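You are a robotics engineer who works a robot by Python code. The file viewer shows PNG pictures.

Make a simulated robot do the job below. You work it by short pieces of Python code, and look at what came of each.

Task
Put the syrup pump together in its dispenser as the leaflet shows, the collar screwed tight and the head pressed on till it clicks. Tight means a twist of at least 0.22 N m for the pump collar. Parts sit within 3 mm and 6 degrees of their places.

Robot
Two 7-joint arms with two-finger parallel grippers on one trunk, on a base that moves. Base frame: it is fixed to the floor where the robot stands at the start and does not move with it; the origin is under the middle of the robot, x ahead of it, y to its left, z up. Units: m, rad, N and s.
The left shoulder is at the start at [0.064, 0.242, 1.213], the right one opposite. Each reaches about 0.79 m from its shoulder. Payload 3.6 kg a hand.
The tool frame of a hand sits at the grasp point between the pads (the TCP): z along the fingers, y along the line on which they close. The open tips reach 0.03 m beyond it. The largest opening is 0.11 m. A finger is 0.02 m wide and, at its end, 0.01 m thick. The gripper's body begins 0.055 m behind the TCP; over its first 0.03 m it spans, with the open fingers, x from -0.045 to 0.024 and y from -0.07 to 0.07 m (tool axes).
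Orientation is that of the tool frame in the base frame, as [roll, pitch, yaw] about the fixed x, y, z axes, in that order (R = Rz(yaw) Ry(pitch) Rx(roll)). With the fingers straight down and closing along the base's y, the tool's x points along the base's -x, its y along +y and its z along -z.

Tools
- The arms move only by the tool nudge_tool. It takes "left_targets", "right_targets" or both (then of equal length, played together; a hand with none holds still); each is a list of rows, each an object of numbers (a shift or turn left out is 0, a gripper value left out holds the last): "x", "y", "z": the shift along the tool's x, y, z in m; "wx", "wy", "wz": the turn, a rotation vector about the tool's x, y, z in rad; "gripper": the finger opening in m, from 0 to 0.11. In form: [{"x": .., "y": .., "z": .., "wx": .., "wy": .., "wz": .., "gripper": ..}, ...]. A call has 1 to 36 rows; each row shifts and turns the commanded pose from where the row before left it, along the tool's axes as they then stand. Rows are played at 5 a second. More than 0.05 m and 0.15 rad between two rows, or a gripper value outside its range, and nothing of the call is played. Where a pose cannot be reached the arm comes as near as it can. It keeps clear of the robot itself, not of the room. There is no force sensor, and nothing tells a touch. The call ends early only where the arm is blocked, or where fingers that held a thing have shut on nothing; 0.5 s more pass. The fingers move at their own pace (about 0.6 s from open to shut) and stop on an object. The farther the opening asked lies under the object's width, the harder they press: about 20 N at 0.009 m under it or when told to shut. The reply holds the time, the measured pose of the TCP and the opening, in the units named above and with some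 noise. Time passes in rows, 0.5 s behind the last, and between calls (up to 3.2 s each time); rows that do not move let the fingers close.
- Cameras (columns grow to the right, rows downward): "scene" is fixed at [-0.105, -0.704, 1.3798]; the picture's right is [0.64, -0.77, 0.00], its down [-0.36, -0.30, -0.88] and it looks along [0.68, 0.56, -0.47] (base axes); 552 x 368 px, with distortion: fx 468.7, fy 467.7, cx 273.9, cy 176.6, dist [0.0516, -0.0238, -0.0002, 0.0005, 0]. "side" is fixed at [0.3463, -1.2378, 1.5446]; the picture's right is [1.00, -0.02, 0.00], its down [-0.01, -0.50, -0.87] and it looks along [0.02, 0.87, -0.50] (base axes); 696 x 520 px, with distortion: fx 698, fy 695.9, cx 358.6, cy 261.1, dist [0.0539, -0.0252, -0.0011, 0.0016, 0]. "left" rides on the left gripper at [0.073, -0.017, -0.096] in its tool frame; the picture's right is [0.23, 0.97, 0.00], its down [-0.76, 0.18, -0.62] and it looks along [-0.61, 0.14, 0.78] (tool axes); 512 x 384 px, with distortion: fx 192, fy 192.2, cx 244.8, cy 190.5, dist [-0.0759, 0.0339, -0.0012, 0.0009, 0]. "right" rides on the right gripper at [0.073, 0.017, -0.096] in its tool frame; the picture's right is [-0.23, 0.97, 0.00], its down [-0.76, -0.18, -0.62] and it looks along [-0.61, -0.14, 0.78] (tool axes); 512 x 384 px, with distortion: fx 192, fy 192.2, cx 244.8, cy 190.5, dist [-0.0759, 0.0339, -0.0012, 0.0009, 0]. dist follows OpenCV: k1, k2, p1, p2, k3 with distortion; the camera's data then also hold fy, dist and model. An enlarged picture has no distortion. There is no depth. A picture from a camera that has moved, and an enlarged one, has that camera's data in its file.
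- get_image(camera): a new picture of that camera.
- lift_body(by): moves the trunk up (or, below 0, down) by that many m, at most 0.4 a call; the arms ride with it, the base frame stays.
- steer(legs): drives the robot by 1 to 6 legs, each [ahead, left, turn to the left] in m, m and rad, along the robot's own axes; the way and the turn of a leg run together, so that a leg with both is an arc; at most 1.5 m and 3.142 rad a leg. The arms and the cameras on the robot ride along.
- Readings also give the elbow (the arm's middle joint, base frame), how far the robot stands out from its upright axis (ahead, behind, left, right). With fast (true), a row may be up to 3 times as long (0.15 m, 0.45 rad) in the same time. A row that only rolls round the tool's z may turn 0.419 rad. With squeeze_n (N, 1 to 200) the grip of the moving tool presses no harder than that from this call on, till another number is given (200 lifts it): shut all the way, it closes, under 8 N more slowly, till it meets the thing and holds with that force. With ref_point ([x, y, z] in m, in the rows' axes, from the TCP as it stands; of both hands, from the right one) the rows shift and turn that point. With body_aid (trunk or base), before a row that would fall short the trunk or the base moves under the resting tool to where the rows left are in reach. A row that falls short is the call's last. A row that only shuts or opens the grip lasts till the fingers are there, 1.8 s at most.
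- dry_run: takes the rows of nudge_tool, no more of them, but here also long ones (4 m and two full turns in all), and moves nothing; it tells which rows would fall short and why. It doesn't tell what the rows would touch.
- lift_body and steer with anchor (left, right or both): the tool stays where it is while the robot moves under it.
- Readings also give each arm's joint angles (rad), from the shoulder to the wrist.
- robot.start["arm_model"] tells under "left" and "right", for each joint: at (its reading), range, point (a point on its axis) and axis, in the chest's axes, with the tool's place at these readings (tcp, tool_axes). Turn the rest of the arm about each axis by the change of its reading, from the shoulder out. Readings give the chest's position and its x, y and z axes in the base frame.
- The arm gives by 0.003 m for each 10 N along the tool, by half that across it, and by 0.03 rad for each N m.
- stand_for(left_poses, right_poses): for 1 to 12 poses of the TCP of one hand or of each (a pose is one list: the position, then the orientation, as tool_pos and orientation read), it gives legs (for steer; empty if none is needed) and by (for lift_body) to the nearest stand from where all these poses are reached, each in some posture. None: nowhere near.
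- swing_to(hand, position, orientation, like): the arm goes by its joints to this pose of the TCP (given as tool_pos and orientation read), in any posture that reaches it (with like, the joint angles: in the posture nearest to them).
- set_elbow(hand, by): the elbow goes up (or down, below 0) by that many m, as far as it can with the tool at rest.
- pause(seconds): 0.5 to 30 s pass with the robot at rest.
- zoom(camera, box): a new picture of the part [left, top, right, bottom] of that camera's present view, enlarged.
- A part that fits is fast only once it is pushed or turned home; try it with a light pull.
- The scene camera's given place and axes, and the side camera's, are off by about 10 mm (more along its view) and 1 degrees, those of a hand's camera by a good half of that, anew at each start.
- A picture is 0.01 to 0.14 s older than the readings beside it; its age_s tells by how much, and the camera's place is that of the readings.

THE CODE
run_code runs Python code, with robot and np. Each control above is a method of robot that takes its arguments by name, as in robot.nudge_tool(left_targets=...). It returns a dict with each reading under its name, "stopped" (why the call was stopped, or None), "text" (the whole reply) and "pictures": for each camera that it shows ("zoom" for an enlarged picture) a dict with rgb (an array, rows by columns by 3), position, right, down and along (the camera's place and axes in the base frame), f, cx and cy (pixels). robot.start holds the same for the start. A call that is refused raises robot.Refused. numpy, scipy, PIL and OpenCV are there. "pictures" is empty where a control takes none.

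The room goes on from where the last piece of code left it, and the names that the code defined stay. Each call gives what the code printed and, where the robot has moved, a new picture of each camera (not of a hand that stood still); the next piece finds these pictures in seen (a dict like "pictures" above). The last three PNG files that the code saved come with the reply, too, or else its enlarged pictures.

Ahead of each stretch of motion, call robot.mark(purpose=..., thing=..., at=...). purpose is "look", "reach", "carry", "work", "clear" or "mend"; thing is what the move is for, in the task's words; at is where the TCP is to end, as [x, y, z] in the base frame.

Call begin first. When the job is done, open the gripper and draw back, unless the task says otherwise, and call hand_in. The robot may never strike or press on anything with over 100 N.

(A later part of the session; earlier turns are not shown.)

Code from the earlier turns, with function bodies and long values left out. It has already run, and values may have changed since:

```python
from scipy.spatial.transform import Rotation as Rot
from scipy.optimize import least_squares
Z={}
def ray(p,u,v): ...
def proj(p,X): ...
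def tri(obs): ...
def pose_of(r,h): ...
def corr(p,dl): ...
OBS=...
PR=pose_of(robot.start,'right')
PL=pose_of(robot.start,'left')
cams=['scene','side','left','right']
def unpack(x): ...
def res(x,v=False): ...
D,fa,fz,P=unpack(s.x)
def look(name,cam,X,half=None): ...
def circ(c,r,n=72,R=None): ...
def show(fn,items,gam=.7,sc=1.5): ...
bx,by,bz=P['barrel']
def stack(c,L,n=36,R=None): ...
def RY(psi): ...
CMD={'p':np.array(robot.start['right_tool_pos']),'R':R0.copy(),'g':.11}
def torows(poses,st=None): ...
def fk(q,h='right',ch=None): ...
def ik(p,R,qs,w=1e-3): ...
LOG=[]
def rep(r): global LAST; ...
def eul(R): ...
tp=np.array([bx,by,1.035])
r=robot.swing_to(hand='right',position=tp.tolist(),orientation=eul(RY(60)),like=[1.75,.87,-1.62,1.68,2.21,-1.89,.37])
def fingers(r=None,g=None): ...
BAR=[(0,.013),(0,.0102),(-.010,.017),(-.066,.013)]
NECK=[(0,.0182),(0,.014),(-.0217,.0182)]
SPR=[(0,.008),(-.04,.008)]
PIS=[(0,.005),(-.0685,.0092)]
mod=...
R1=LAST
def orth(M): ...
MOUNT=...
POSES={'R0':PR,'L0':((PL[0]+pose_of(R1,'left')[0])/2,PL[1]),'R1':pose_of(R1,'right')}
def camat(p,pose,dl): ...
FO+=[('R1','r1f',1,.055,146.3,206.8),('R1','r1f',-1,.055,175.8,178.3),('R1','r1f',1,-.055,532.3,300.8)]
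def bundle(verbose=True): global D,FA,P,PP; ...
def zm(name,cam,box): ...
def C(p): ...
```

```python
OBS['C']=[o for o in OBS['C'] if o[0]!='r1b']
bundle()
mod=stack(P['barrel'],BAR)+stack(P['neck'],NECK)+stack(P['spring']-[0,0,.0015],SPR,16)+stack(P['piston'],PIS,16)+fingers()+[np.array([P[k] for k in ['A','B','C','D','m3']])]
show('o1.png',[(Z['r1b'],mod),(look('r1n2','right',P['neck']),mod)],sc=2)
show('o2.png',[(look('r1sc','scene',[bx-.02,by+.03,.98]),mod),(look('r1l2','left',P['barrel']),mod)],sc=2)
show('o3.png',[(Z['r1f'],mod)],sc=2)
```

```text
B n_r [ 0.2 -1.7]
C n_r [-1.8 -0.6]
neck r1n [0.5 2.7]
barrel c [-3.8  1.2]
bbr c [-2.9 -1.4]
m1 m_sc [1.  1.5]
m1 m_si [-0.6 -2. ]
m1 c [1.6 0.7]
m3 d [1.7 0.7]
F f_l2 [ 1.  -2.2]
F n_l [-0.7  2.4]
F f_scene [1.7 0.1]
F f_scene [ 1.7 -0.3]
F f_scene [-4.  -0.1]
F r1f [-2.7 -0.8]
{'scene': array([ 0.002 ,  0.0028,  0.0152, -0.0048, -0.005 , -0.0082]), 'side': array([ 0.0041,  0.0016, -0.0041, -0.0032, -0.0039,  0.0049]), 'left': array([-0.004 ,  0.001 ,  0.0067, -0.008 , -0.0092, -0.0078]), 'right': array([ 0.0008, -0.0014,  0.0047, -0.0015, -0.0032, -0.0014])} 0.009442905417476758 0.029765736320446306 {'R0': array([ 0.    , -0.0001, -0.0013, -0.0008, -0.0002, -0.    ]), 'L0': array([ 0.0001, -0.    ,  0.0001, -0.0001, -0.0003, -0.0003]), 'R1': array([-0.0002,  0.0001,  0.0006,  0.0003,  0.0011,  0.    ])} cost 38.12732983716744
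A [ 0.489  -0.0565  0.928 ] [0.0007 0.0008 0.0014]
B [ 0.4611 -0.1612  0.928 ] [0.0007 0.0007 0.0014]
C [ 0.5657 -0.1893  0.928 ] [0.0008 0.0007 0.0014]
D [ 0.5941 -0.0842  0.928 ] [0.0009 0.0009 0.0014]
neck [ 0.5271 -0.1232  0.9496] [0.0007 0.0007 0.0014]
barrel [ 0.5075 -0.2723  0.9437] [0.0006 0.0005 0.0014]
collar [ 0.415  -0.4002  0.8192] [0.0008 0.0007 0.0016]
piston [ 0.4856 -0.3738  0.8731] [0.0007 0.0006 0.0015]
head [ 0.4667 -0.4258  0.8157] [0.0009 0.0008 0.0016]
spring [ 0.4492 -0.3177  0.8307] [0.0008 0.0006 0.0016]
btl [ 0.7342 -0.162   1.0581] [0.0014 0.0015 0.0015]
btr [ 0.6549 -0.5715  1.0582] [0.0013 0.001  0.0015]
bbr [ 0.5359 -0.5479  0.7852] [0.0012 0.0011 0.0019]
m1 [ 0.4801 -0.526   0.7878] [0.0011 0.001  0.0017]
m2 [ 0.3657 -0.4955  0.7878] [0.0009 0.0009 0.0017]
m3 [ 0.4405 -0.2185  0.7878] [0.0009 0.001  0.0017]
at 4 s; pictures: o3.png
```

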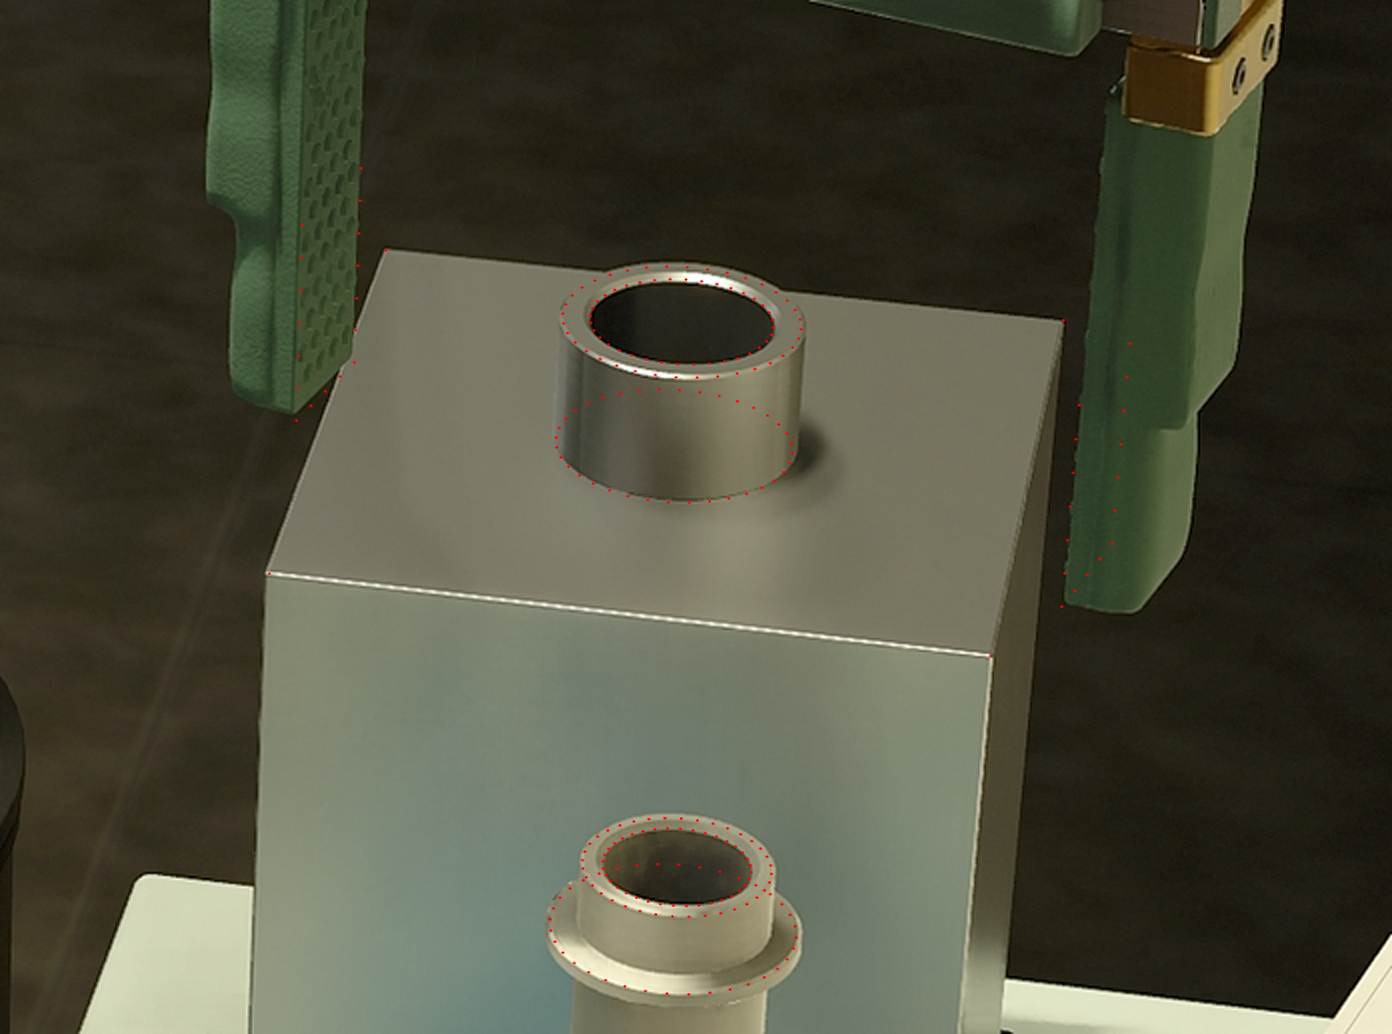

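View /workdir/runs/start0/o1.png

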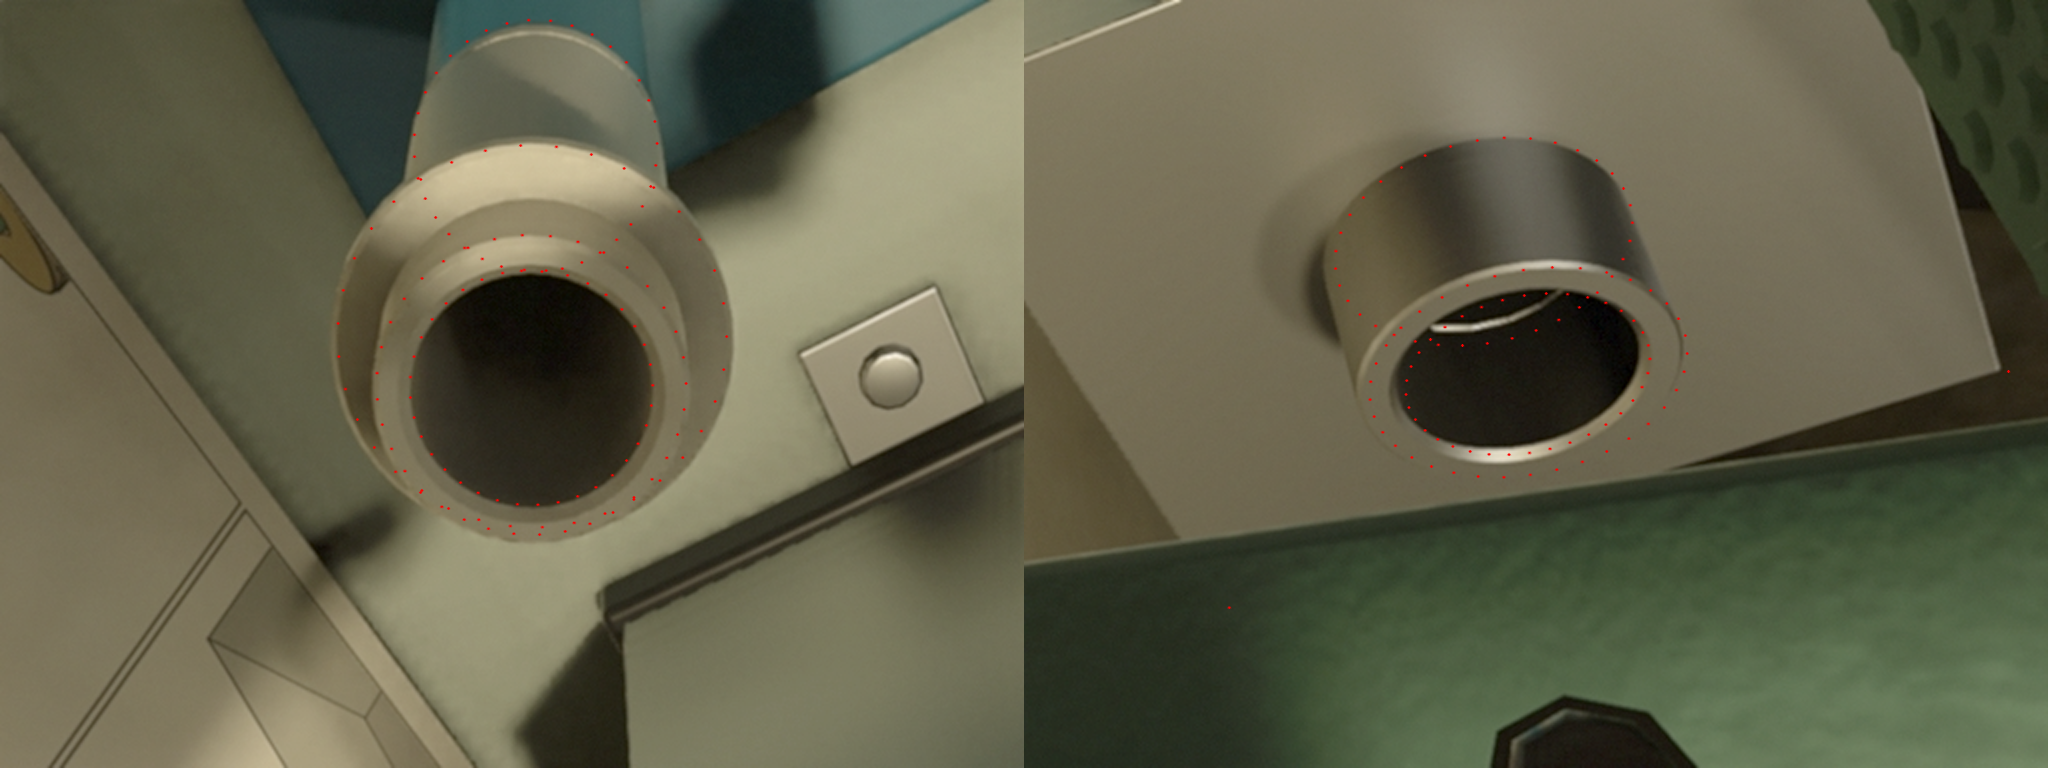

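View /workdir/runs/start0/o2.png

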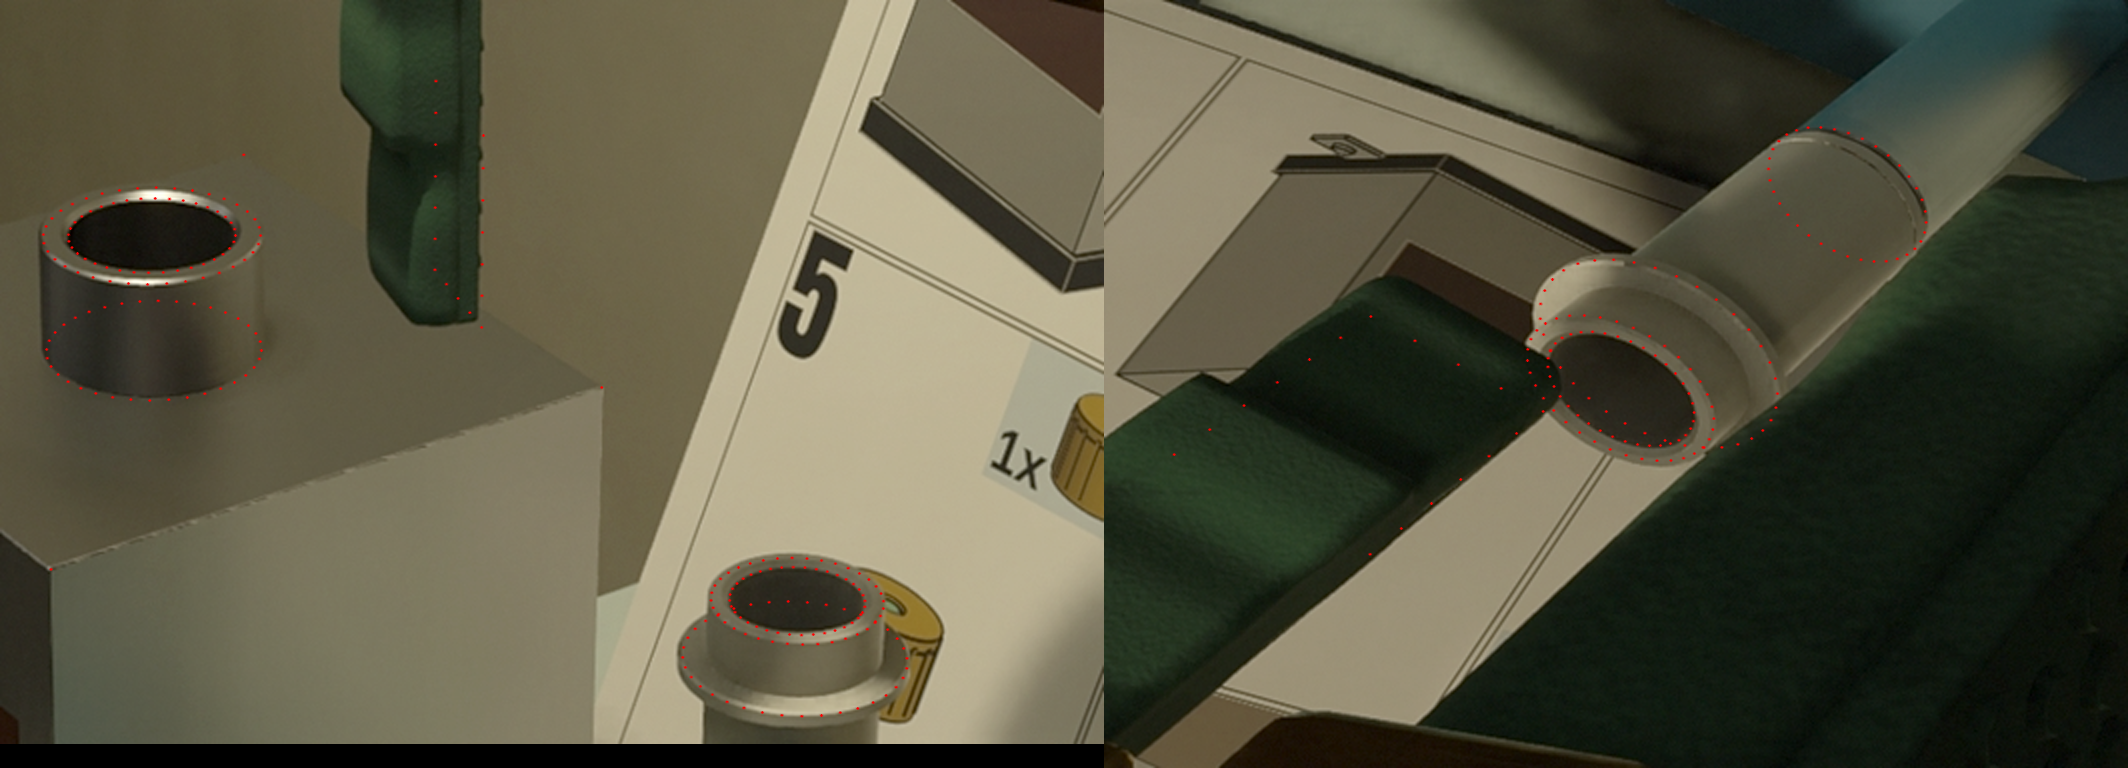

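```python
def plan(wps,acc=.45,st=None):
    # wps: dicts p, R, g, v (speed cap on the leg to it), b (blend radius at it)
    st=st or CMD;pts=[dict(p=st['p'],R=st['R'],g=st['g'],v=1,b=0)]
    for w in wps:
        l=pts[-1];pts.append(dict(p=np.array(w.get('p',l['p']),float),R=w.get('R',l['R']),g=w.get('g',l['g']),v=w.get('v',.22),b=w.get('b',0)))
    def at(i,t):
        a,b=pts[i],pts[i+1];w=Rot.from_matrix(a['R'].T@b['R']).as_rotvec()
        return a['p']+(b['p']-a['p'])*t,a['R']@Rot.from_rotvec(w*t).as_matrix(),a['g']+(b['g']-a['g'])*t
    L=[np.linalg.norm(pts[i+1]['p']-pts[i]['p']) for i in range(len(pts)-1)];S=[]
    for i in range(len(L)):
        t0=min(pts[i]['b']/max(L[i],1e-9),.5) if i>0 else 0;t1=1-(min(pts[i+1]['b']/max(L[i],1e-9),.5) if i<len(L)-1 else 0)
        for t in np.linspace(t0,t1,60)[(1 if S else 0):]:S.append(at(i,t)+(pts[i+1]['v'],))
        if t1<1:
            t2=min(pts[i+1]['b']/max(L[i+1],1e-9),.5);A=at(i,t1);B=at(i+1,t2);M=pts[i+1]
            wa=Rot.from_matrix(M['R'].T@A[1]).as_rotvec();wb=Rot.from_matrix(M['R'].T@B[1]).as_rotvec()
            for t in np.linspace(0,1,40)[1:]:
                k0,k1,k2=(1-t)**2,2*t*(1-t),t*t
                S.append((k0*A[0]+k1*M['p']+k2*B[0],M['R']@Rot.from_rotvec(k0*wa+k2*wb).as_matrix(),k0*A[2]+k1*M['g']+k2*B[2],(1-t)*M['v']+t*pts[i+2]['v']))
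    ds=np.array([max(np.linalg.norm(S[i+1][0]-S[i][0]),.32*np.linalg.norm(Rot.from_matrix(S[i][1].T@S[i+1][1]).as_rotvec()),1e-9) for i in range(len(S)-1)])
    v=np.array([min(s[3],.22) for s in S]);v[0]=v[-1]=0
    for i in range(len(ds)):v[i+1]=min(v[i+1],np.sqrt(v[i]**2+2*acc*ds[i]))
    for i in range(len(ds))[::-1]:v[i]=min(v[i],np.sqrt(v[i+1]**2+2*acc*ds[i]))
    T=np.r_[0,np.cumsum(2*ds/(v[1:]+v[:-1]))];n=max(1,int(np.ceil(T[-1]/.2)));out=[]
    for t in np.linspace(0,T[-1],n+1)[1:]:
        f=np.interp(t,T,np.arange(len(T)));i=min(int(f),len(T)-2);f-=i;a,b=S[i],S[i+1]
        out.append((a[0]+(b[0]-a[0])*f,a[1]@Rot.from_rotvec(f*Rot.from_matrix(a[1].T@b[1]).as_rotvec()).as_matrix(),a[2]+(b[2]-a[2])*f))
    return out
def play(poses,dry=False,**kw):
    g=CMD['g'];ps=[]
    for p,R,gg in poses:
        ps.append((p,R,gg if abs(gg-g)>1e-6 else None));g=gg
    rows=torows(ps)
    if dry: print(len(rows),'rows:',robot.dry_run(right_targets=rows)['text']);return
    r=robot.nudge_tool(right_targets=rows,**kw)
    CMD.update(p=np.array(poses[-1][0]),R=poses[-1][1],g=poses[-1][2]);print(len(rows),'rows');
    if r['stopped']:print(r['text'])
    return rep(r)
def end(poses): return dict(p=poses[-1][0],R=poses[-1][1],g=poses[-1][2])
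def views(X,mod,cs=('side','scene','right','left'),gam=.7,tag='v'):
    V={c:look(tag+c,c,X) for c in cs}
    if 'side' in V:show('o1.png',[(V['side'],mod)],sc=2,gam=gam)
    if 'scene' in V:show('o2.png',[(V['scene'],mod)],sc=2,gam=gam)
    h=[(V[c],mod) for c in('right','left') if c in V]
    if h:show('o3.png',h,sc=2,gam=gam)
    return V
bx,by,bz=P['barrel']
robot.mark(purpose='reach',thing='pump barrel',at=[float(bx),float(by),.9648])
play(plan([dict(p=[bx,by+.0005,1.0],g=.06,b=.01),dict(p=[bx,by+.0005,.9650],g=.042,v=.07)]))
V=views(P['barrel'],stack(P['barrel'],BAR)+fingers())
```

```text
5 rows
t 5.8 stopped None | pos [ 0.507  -0.2718  0.9655] cmd [ 0.5075 -0.2718  0.965 ] d mm [-0.5 -0.   0.5] drot(base) [-0.0027  0.0034  0.0014] grip 0.0423
  q [1.597, 0.857, -1.606, 1.662, 2.046, -1.773, 0.312] chest [0.0459, -0.0, 1.2127] left [0.3474, -0.04, 1.1346] base [-0.0018, 0.0026, 0.001]
at 6 s; pictures: scene, right, side, o1.png, o2.png
```

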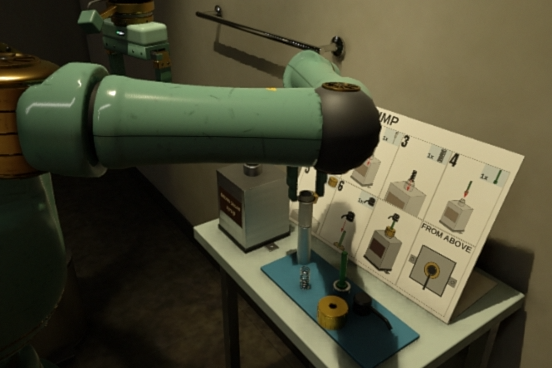

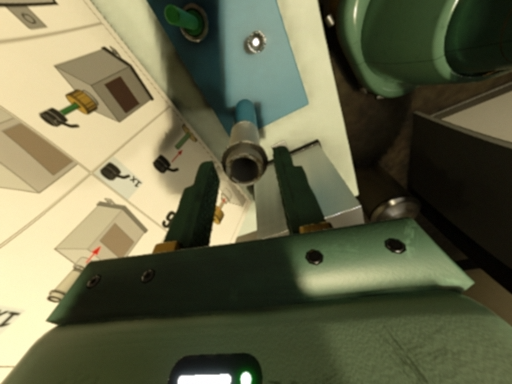

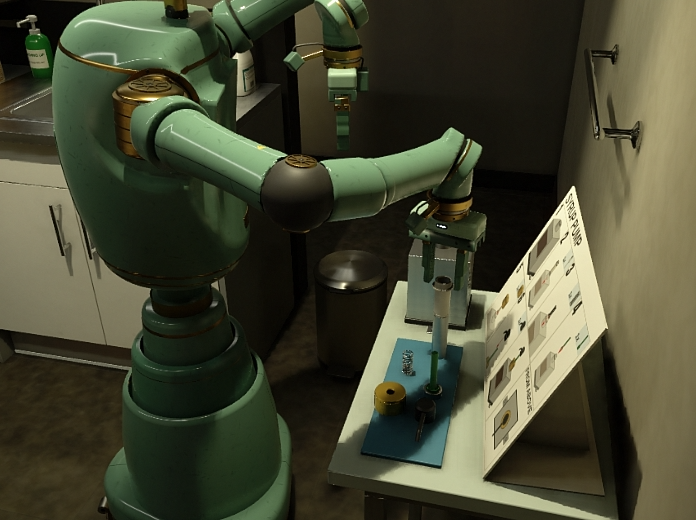

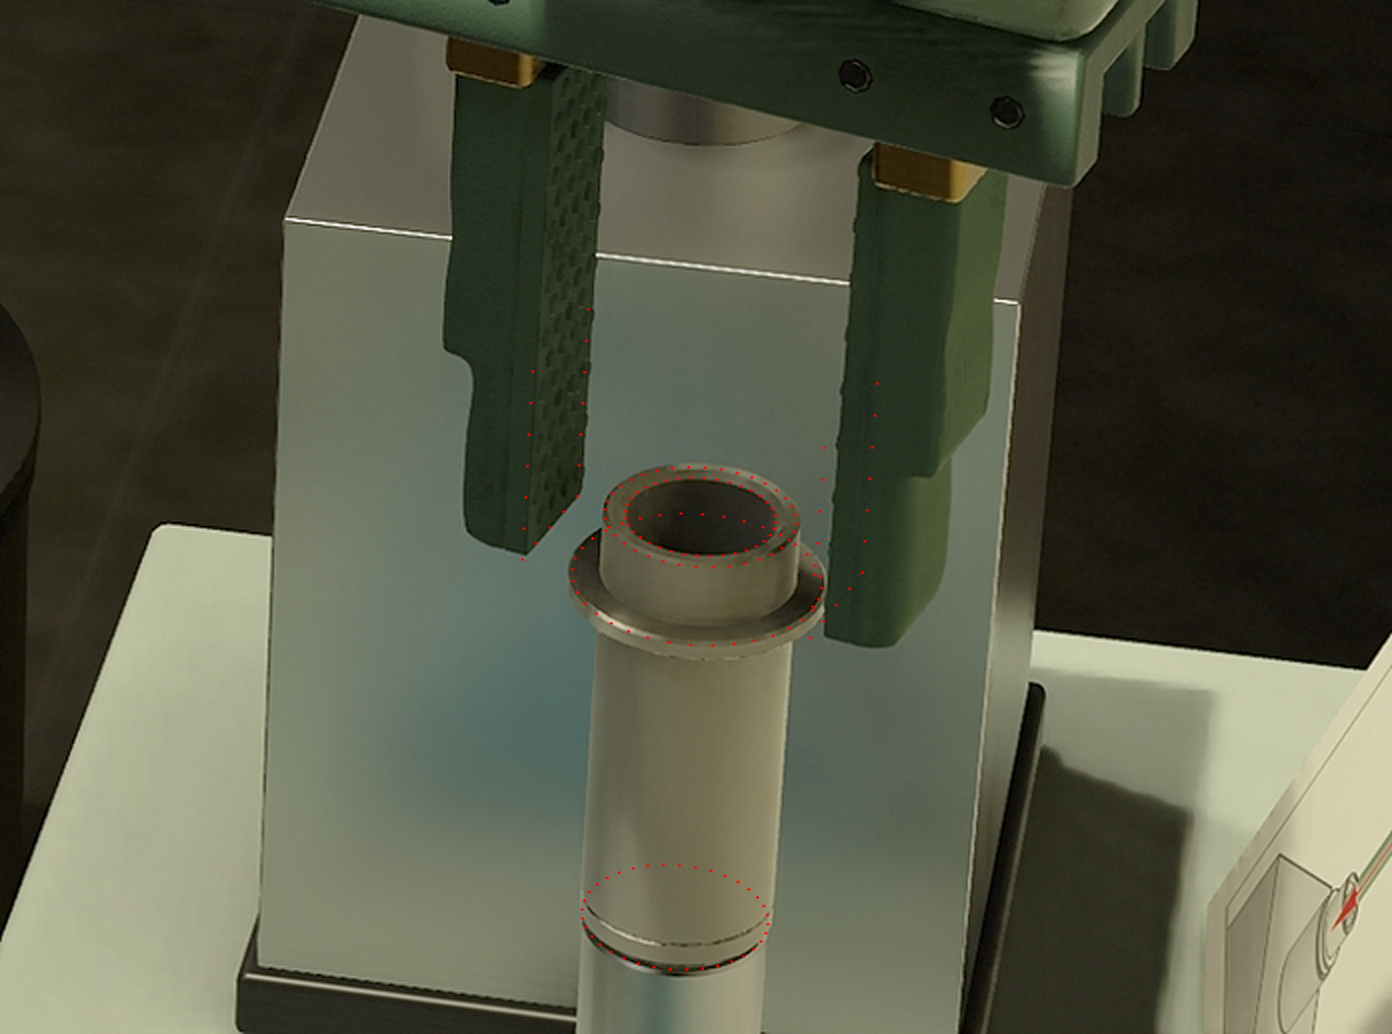

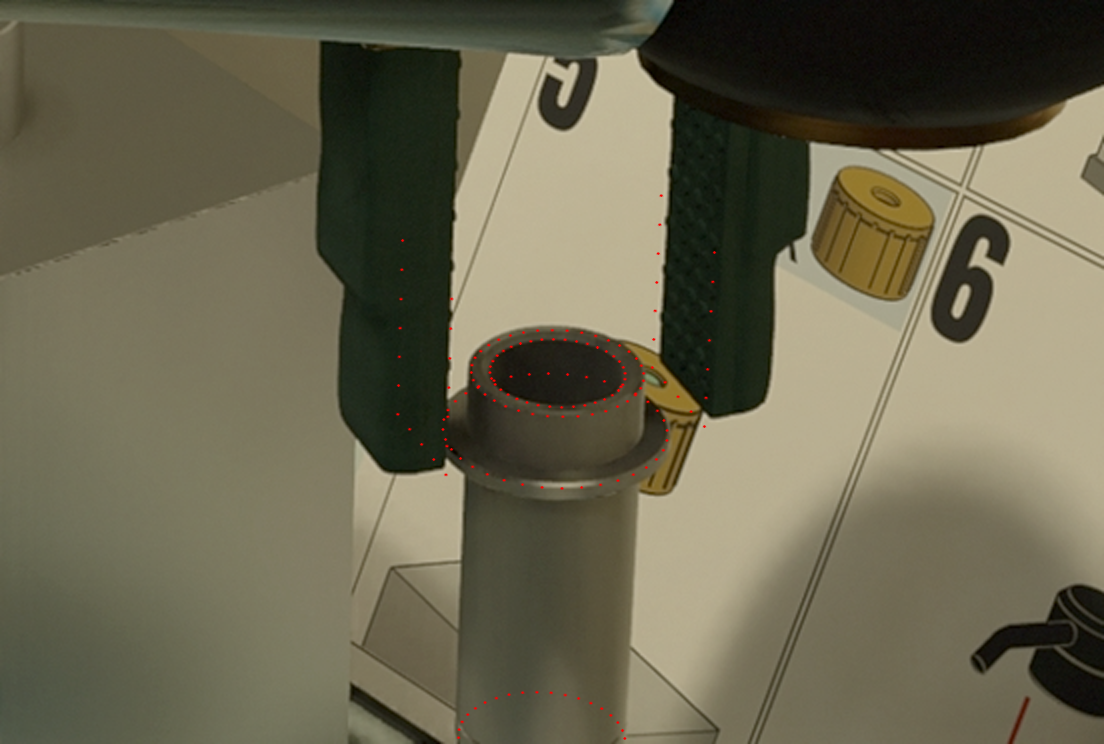

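View /workdir/runs/start0/o3.png

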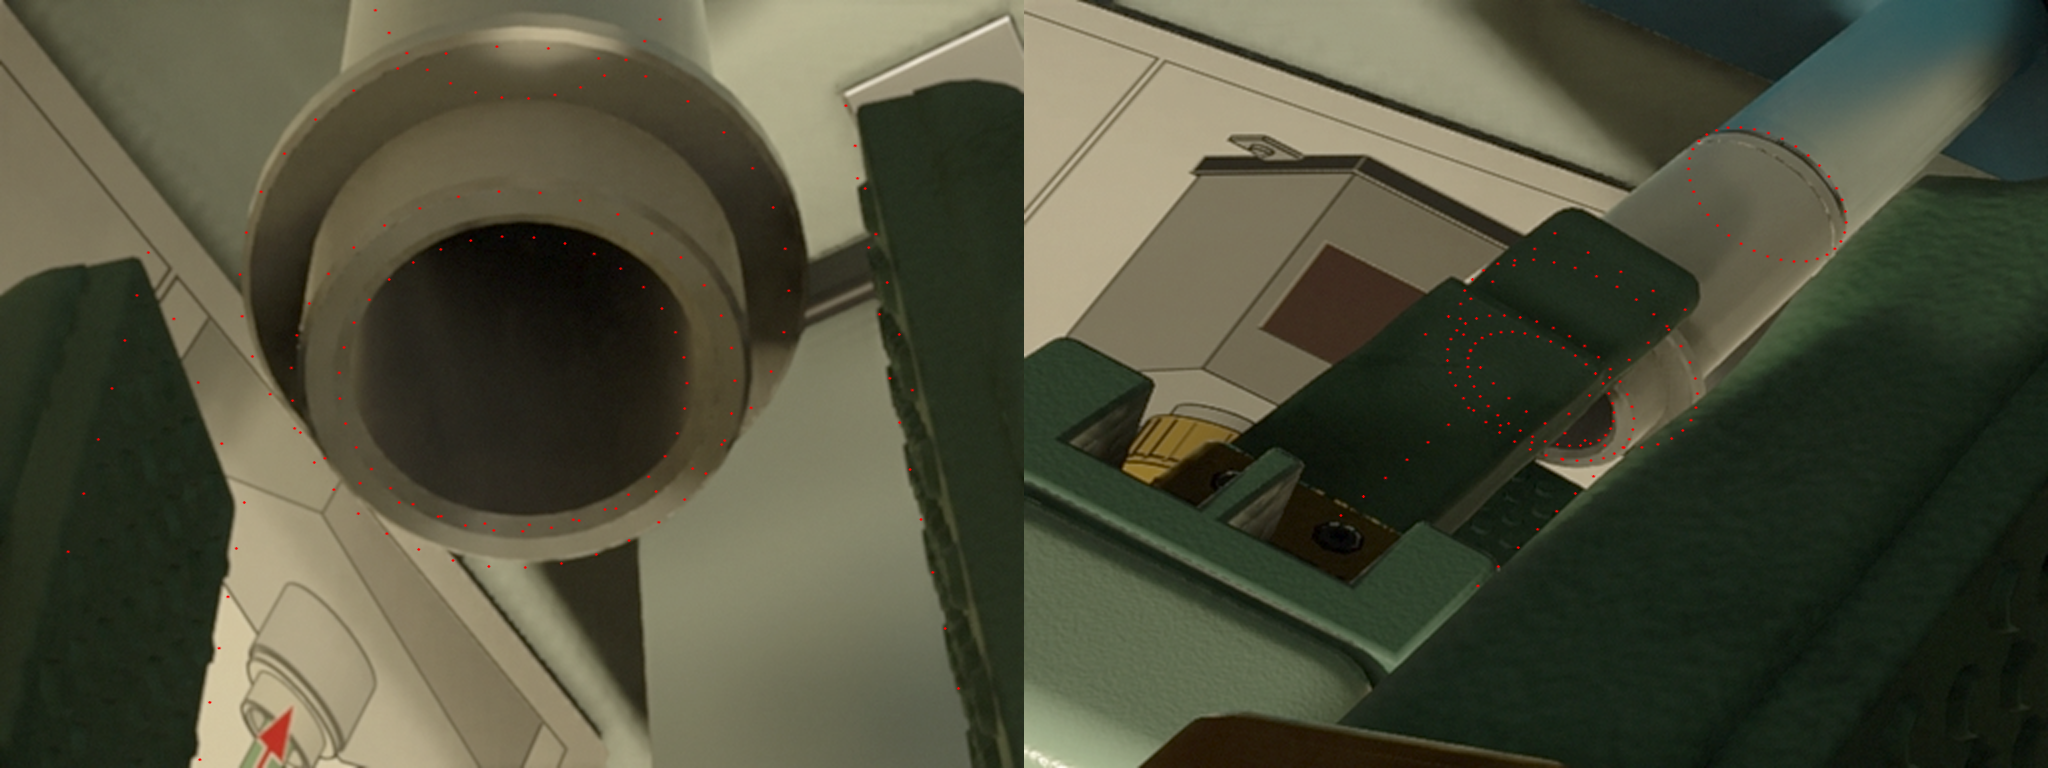

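```python
import os,time
def views(X,mod,cs=('side','scene','right','left'),gam=.7,tag='v'):
    V={c:look(tag+c,c,X) for c in cs};time.sleep(.05)
    if 'side' in V:show('o1.png',[(V['side'],mod)],sc=2,gam=gam)
    if 'scene' in V:show('o2.png',[(V['scene'],mod)],sc=2,gam=gam)
    h=[(V[c],mod) for c in('right','left') if c in V]
    if h:show('o3.png',h,sc=2 if len(h)==1 else 1.5,gam=gam)
    return V
def keep(k,V):
    POSES[k]=pose_of(LAST,'right');PP[k]=POSES[k]
    for c,p in V.items():
        Z[k+c]=p
        if c=='right':p['pk']=k
keep('R2',V);h=LAST['right_grip_width']/2
def px(u,v,sc=2):return ((u+.5)/sc-.5,(v+.5)/sc-.5)
FO+=[('R2','R2right',1,-h)+px(139,257),('R2','R2right',-1,-h)+px(235,502),('R2','R2right',1,h)+px(858,105),
('R2','R2side',1,h)+px(527,555),('R2','R2side',-1,h)+px(580,495),('R2','R2side',1,-h)+px(825,636),
('R2','R2scene',1,h)+px(444,468),('R2','R2scene',1,-h)+px(708,418),('R2','R2scene',-1,-h)+px(660,358),('R1','r1sc',1,.055)+px(477,321)]
u,v=proj(C(Z['R2right']),P['barrel'])[0];OBS['barrel']+=[('R2right',u+3.7,v-4.5)]
u,v=proj(C(Z['r1b']),P['barrel'])[0];OBS['barrel']=[o for o in OBS['barrel'] if o[0] not in('r1b','c','n_sc','n_si')]+[('r1b',u+.3,v+1)]
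u,v=proj(C(Z['R2side']),P['barrel'])[0];OBS['barrel']+=[('R2side',u+.3,v-1)]
u,v=proj(C(Z['R2scene']),P['barrel'])[0];OBS['barrel']+=[('R2scene',u-.3,v-1.3)]
u,v=proj(C(Z['r1l2']),P['barrel'])[0];OBS['barrel']+=[('r1l2',u+1,v+.7)]
def bundle(verbose=True):
    global D,P,PP,FA
    names=list(OBS);pk=list(POSES)
    def unpack(x):
        D={c:x[6*i:6*i+6] for i,c in enumerate(cams)};P={n:x[27+3*i:30+3*i] for i,n in enumerate(names)}
        o=27+3*len(names);dp={k:x[o+6*i:o+6*i+6] for i,k in enumerate(pk)}
        PP={k:(POSES[k][0]+dp[k][:3],Rot.from_rotvec(dp[k][3:]).as_matrix()@POSES[k][1]) for k in pk}
        return D,x[24:27],P,dp,PP
    def res(x,v=False):
        D,(fa,fz,fo),P,dp,PP=unpack(x);r=[];cc={}
        def cam(z):
            if z not in cc:cc[z]=camat(Z[z],PP.get(Z[z].get('pk')),D[Z[z]['cam']])
            return cc[z]
        for c in cams:
            s=1 if c in('scene','side') else .55
            r+=list(D[c][:3]/(np.array([.007,.007,.014])*s))+list(D[c][3:]/(.012*s))
        for k in pk:r+=list(dp[k][:3]/.0003)+list(dp[k][3:]/.0015)
        for n in names:
            for z,u,w in OBS[n]:
                e=proj(cam(z),P[n])[0]-[u,w];r+=list(e/1.2)
                if v and abs(e).max()>1.5:print(n,z,e.round(1))
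        for k,z,s,y,u,w in FO:
            t,R=PP[k];e=proj(cam(z),t+R@[s*fa,y+np.sign(y)*fo,fz])[0]-[u,w];r+=list(e/1.5)
            if v and abs(e).max()>1.5:print('F',z,e.round(1))
        r+=[(fa-.0095)/.001,(fz-.03)/.001,fo/.001]
        r+=[(P[k][2]-P['A'][2])/.0002 for k in 'BCD']+[(P[k][2]-P['m1'][2])/.0004 for k in('m2','m3')]+[(P['btl'][2]-P['btr'][2])/.0003]
        r+=list((P['neck'][:2]-sum(P[k][:2] for k in 'ABCD')/4)/.0002)
        return np.array(r)
    x0=np.r_[np.concatenate([D[c] for c in cams]),.0095,.03,0,np.concatenate([P[n] for n in names]),np.zeros(6*len(pk))]
    s=least_squares(res,x0,x_scale=.01,loss='soft_l1');res(s.x,verbose);D,FA,P,dp,PP=unpack(s.x)
    sd=np.sqrt(np.diag(np.linalg.inv(s.jac.T@s.jac)))
    print(D,FA,dp,'cost',s.cost)
    for i,n in enumerate(names[:10]):print(n,P[n],sd[27+3*i:30+3*i])
bundle()
def fingers(r=None,g=None):
    r=r or LAST;t,R=pose_of(r,'right');g=g or r['right_grip_width'];L=[];fa,fz,fo=FA
    for s in(1,-1):
        L+=[[x,s*(g/2+fo),fz] for x in np.linspace(-fa,fa,5)]+[[x,s*(g/2+fo),z] for x in(-fa,fa) for z in np.linspace(0,.025,6)]
    return [t+np.array(L)@R.T]
t,R=PP['R2'];print('barrel top in tool',R.T@(P['barrel']-t),P['barrel']-t)
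```

```text
A n_sc [ 0.3 -2. ]
B n_r [-0.1 -1.8]
C n_sc [-0.9 -1.6]
C n_r [-2.2 -0.4]
neck n_r [-0.8  1.6]
neck r1n [0.4 2.3]
bbr c [-3.  -1.4]
m1 m_si [-0.8 -2.4]
m3 d [1.9 0.5]
F f_l2 [ 1.3 -2.1]
F n_l [-0.9  2. ]
F fl_scene [1.4 2.2]
F R2right [-1.6  0.7]
F R2side [-0.2 -1.6]
{'scene': array([ 0.0013,  0.0016,  0.0132, -0.0068, -0.0045, -0.0074]), 'side': array([ 0.006 ,  0.002 , -0.0073, -0.0027, -0.0063,  0.0075]), 'left': array([-0.0043,  0.0016,  0.0051, -0.0051, -0.0075, -0.008 ]), 'right': array([ 0.0009, -0.001 ,  0.0032,  0.0005, -0.0043, -0.002 ])} [0.0095 0.0299 0.0008] {'R0': array([ 0.    , -0.0002, -0.0007, -0.0025, -0.    , -0.0005]), 'L0': array([-0.    ,  0.0001,  0.0001, -0.0003, -0.0001, -0.0006]), 'R1': array([-0.0003,  0.0001,  0.0003,  0.0006,  0.0034, -0.0001]), 'R2': array([ 0.0003, -0.0001,  0.    , -0.0001, -0.0003,  0.0001])} cost 39.34491718735593
A [ 0.4881 -0.0565  0.928 ] [0.0006 0.0006 0.0011]
B [ 0.4602 -0.1614  0.9281] [0.0006 0.0006 0.0011]
C [ 0.5649 -0.1898  0.928 ] [0.0006 0.0006 0.0011]
D [ 0.5933 -0.0845  0.928 ] [0.0007 0.0007 0.0011]
neck [ 0.5266 -0.1231  0.9494] [0.0005 0.0005 0.0011]
barrel [ 0.507  -0.2725  0.9438] [0.0004 0.0003 0.0011]
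collar [ 0.4138 -0.401   0.8192] [0.0007 0.0006 0.0012]
piston [ 0.4846 -0.3748  0.8732] [0.0006 0.0005 0.0012]
head [ 0.4656 -0.4267  0.8156] [0.0007 0.0006 0.0012]
spring [ 0.448  -0.3185  0.8308] [0.0006 0.0005 0.0012]
barrel top in tool [ 0.0007 -0.0001  0.0217] [-0.0003 -0.0007 -0.0217]
at 6 s; pictures: none, as the robot has not moved
```

```python
def grip(g,**kw):
    r=robot.nudge_tool(right_targets=[{'gripper':float(g)}],**kw);CMD['g']=g;return rep(r)
grip(0.0)
V=views(P['barrel'],stack(P['barrel'],BAR)+fingers(),cs=('side','scene','right'))
```

```text
t 6.6 stopped None | pos [ 0.5074 -0.2717  0.9651] cmd [ 0.5075 -0.2718  0.965 ] d mm [-0.1  0.1  0.1] drot(base) [-0.0017  0.0051  0.0014] grip 0.0254
  q [1.595, 0.855, -1.606, 1.658, 2.047, -1.773, 0.309] chest [0.0459, 0.0001, 1.2127] left [0.3473, -0.0399, 1.1346] base [-0.0018, 0.0026, 0.001]
at 7 s; pictures: scene, right, side, o1.png, o2.png, o3.png
```

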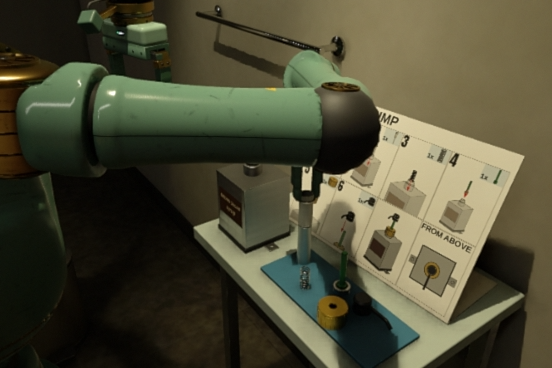

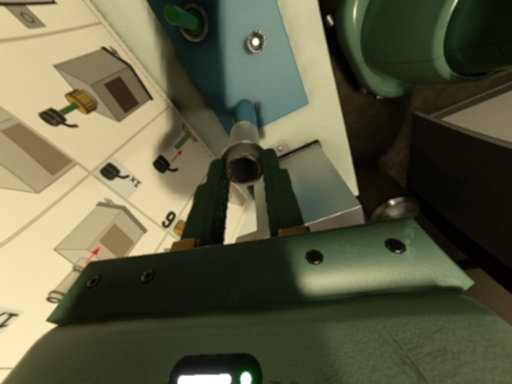

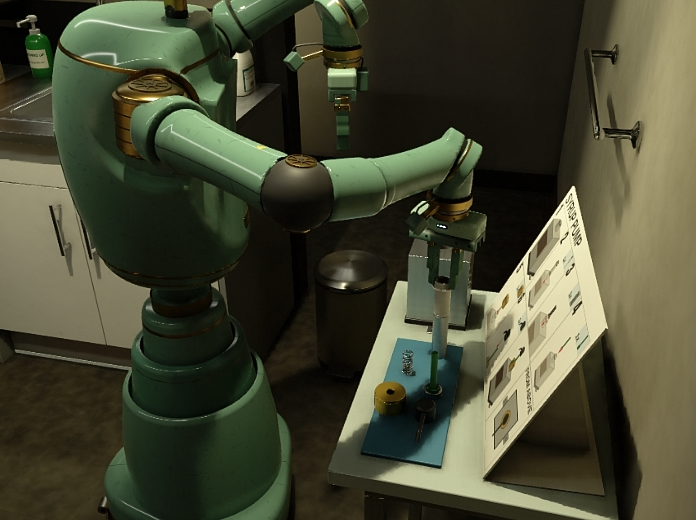

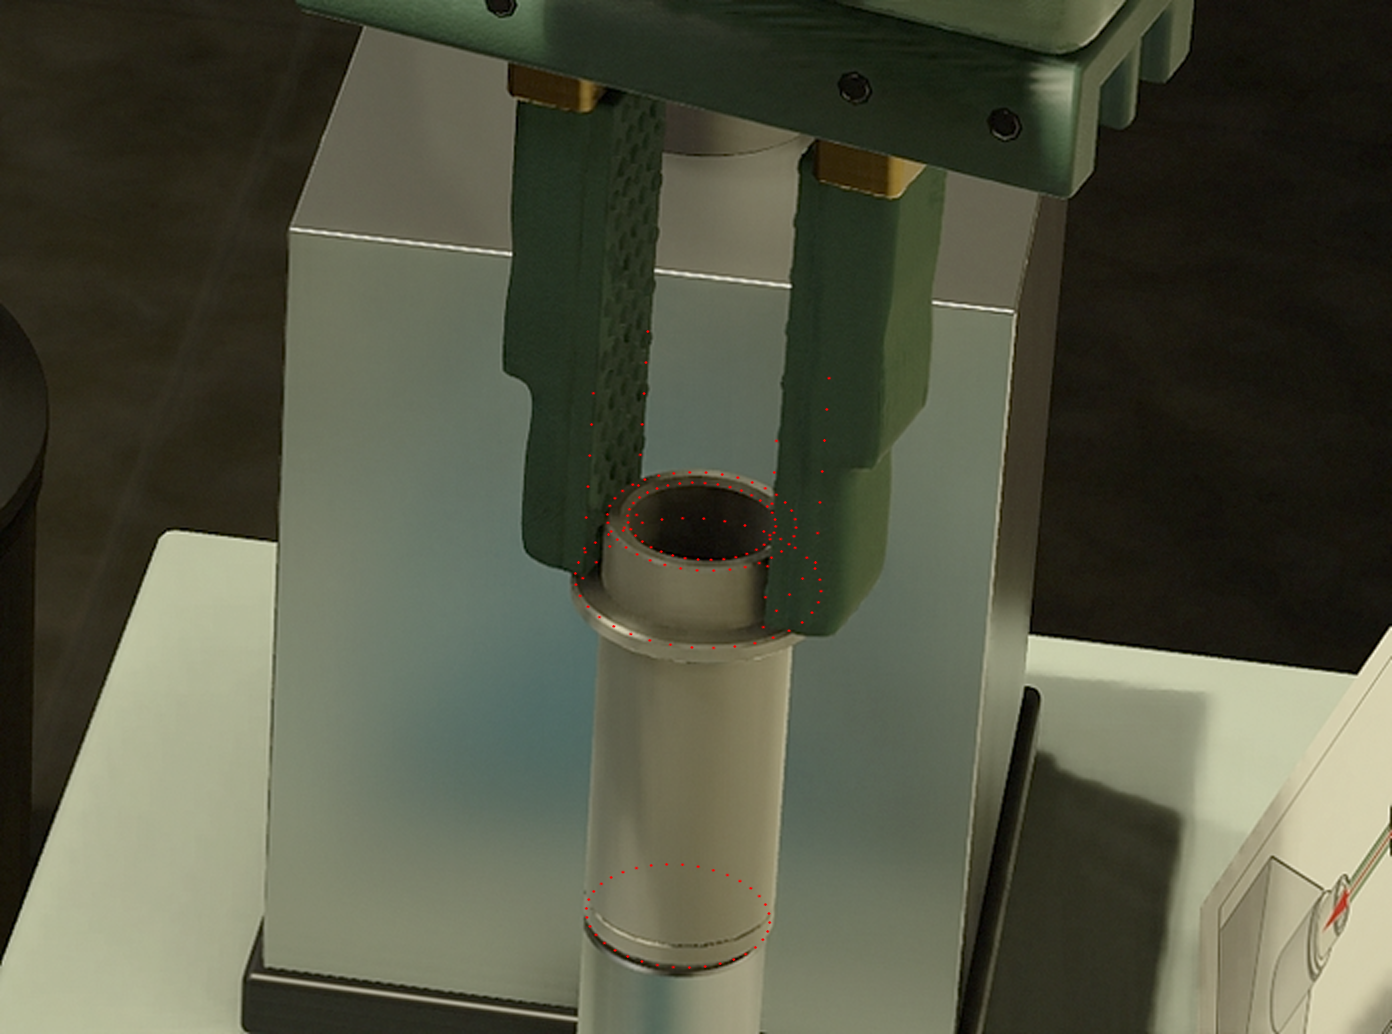

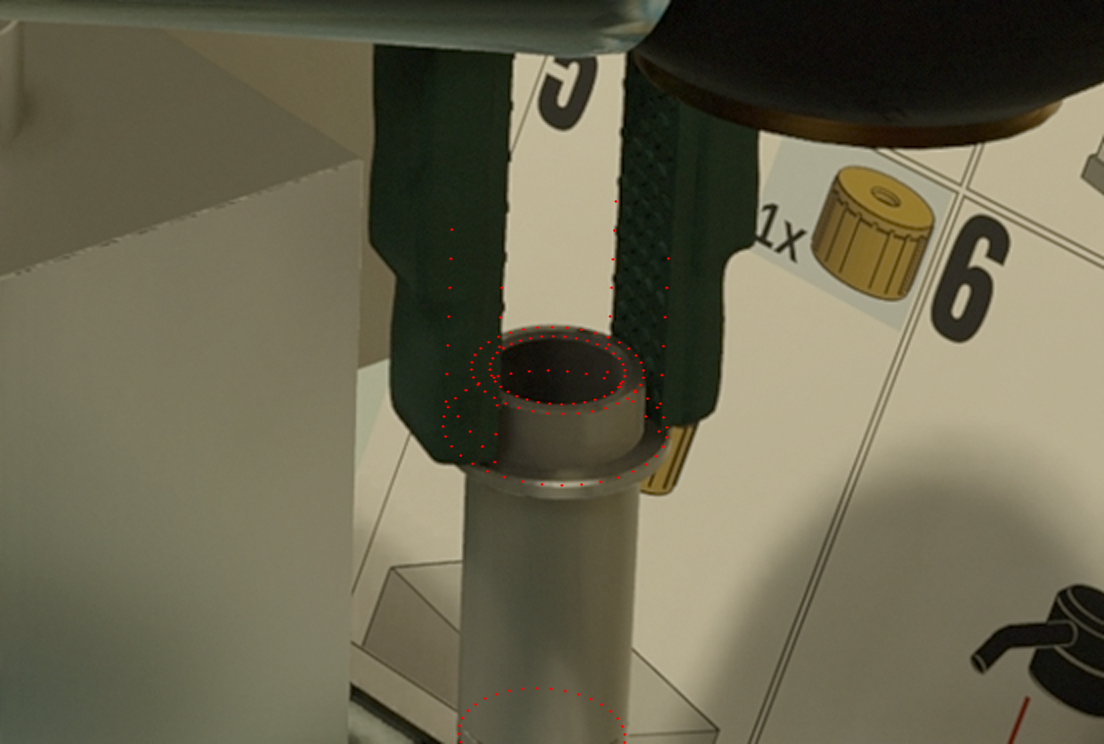

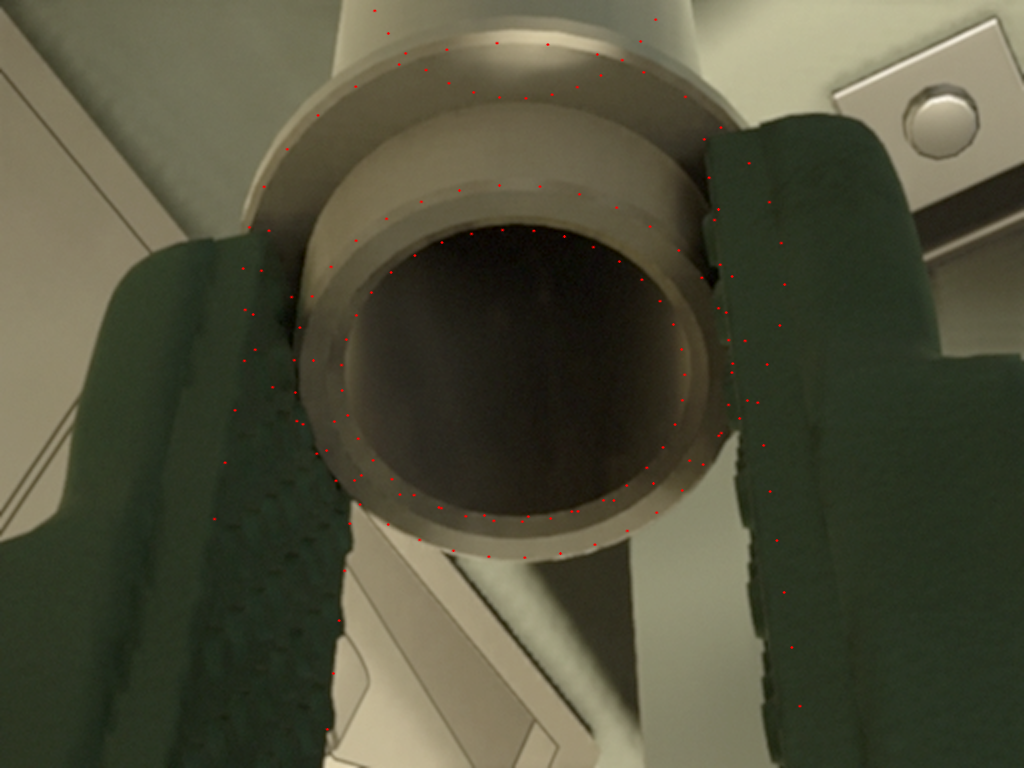

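```python
def hold(X,Rw=np.eye(3)):
    t,R=pose_of(LAST,'right');return R.T@(np.array(X)-t),R.T@Rw
def held(H):
    t,R=pose_of(LAST,'right');return t+R@H[0],R@H[1]
HB=hold(P['barrel']);print(HB)
nx,ny,nz=P['neck']
off=CMD['p'][:2]-P['barrel'][:2];print(off)
c=CMD['p'].copy()
ps=plan([dict(p=c+[0,0,.09],v=.10),dict(p=[c[0],c[1],1.143],b=.045,v=.16),dict(p=[nx+off[0],ny+off[1],1.143],v=.16)],acc=.3)
play(ps,dry=True)
```

```text
(array([ 0.0008, -0.0002,  0.0213]), array([[-0.4988, -0.8667,  0.004 ],
       [-0.8667,  0.4988,  0.0036],
       [-0.0051, -0.0017, -1.    ]]))
[0.0005 0.0008]
14 rows: every row is in reach
at 7 s; pictures: scene, side
```

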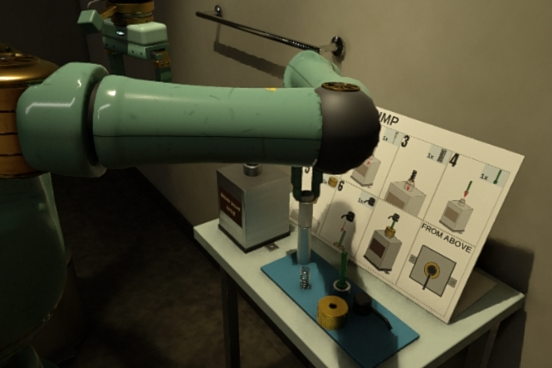

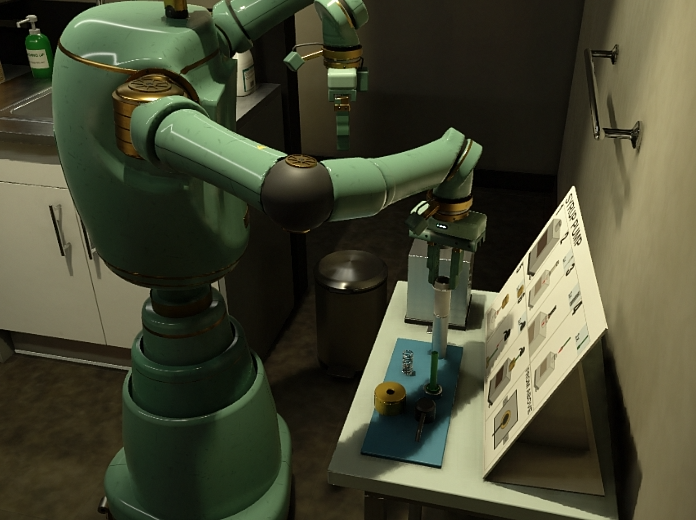

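```python
robot.mark(purpose='carry',thing='pump barrel',at=[float(nx),float(ny),.9827])
play(ps)
X,Rb=held(HB);print(X,Rb[:,2])
BAR2=BAR+[(-.10,.004),(-.14,.004)]
mod=stack(X,BAR2,R=Rb)+stack(P['neck'],NECK)+fingers()
a1=look('s1','side',[nx,ny,1.03],4);a2=look('s2','scene',[nx,ny,1.02],4);a3=look('s3','left',[nx,ny,1.0],5);a4=look('s4','right',[nx,ny,1.06],4);time.sleep(.05)
show('o1.png',[(a1,mod)],sc=2);show('o2.png',[(a2,mod)],sc=2);show('o3.png',[(a4,mod),(a3,mod)],sc=1.5)
```

```text
14 rows
t 9.7 stopped None | pos [ 0.5275 -0.1216  1.1429] cmd [ 0.5271 -0.1223  1.143 ] d mm [ 0.4  0.7 -0.1] drot(base) [0.0003 0.0005 0.0004] grip 0.0254
  q [2.0, 0.433, -1.641, 1.421, 2.527, -2.054, 0.635] chest [0.0461, 0.0003, 1.2127] left [0.3464, -0.0394, 1.1341] base [-0.0018, 0.0026, 0.001]
[ 0.5272 -0.1224  1.1216] [-0.0046 -0.002   1.    ]
at 10 s; pictures: scene, right, side, o1.png, o2.png, o3.png
```

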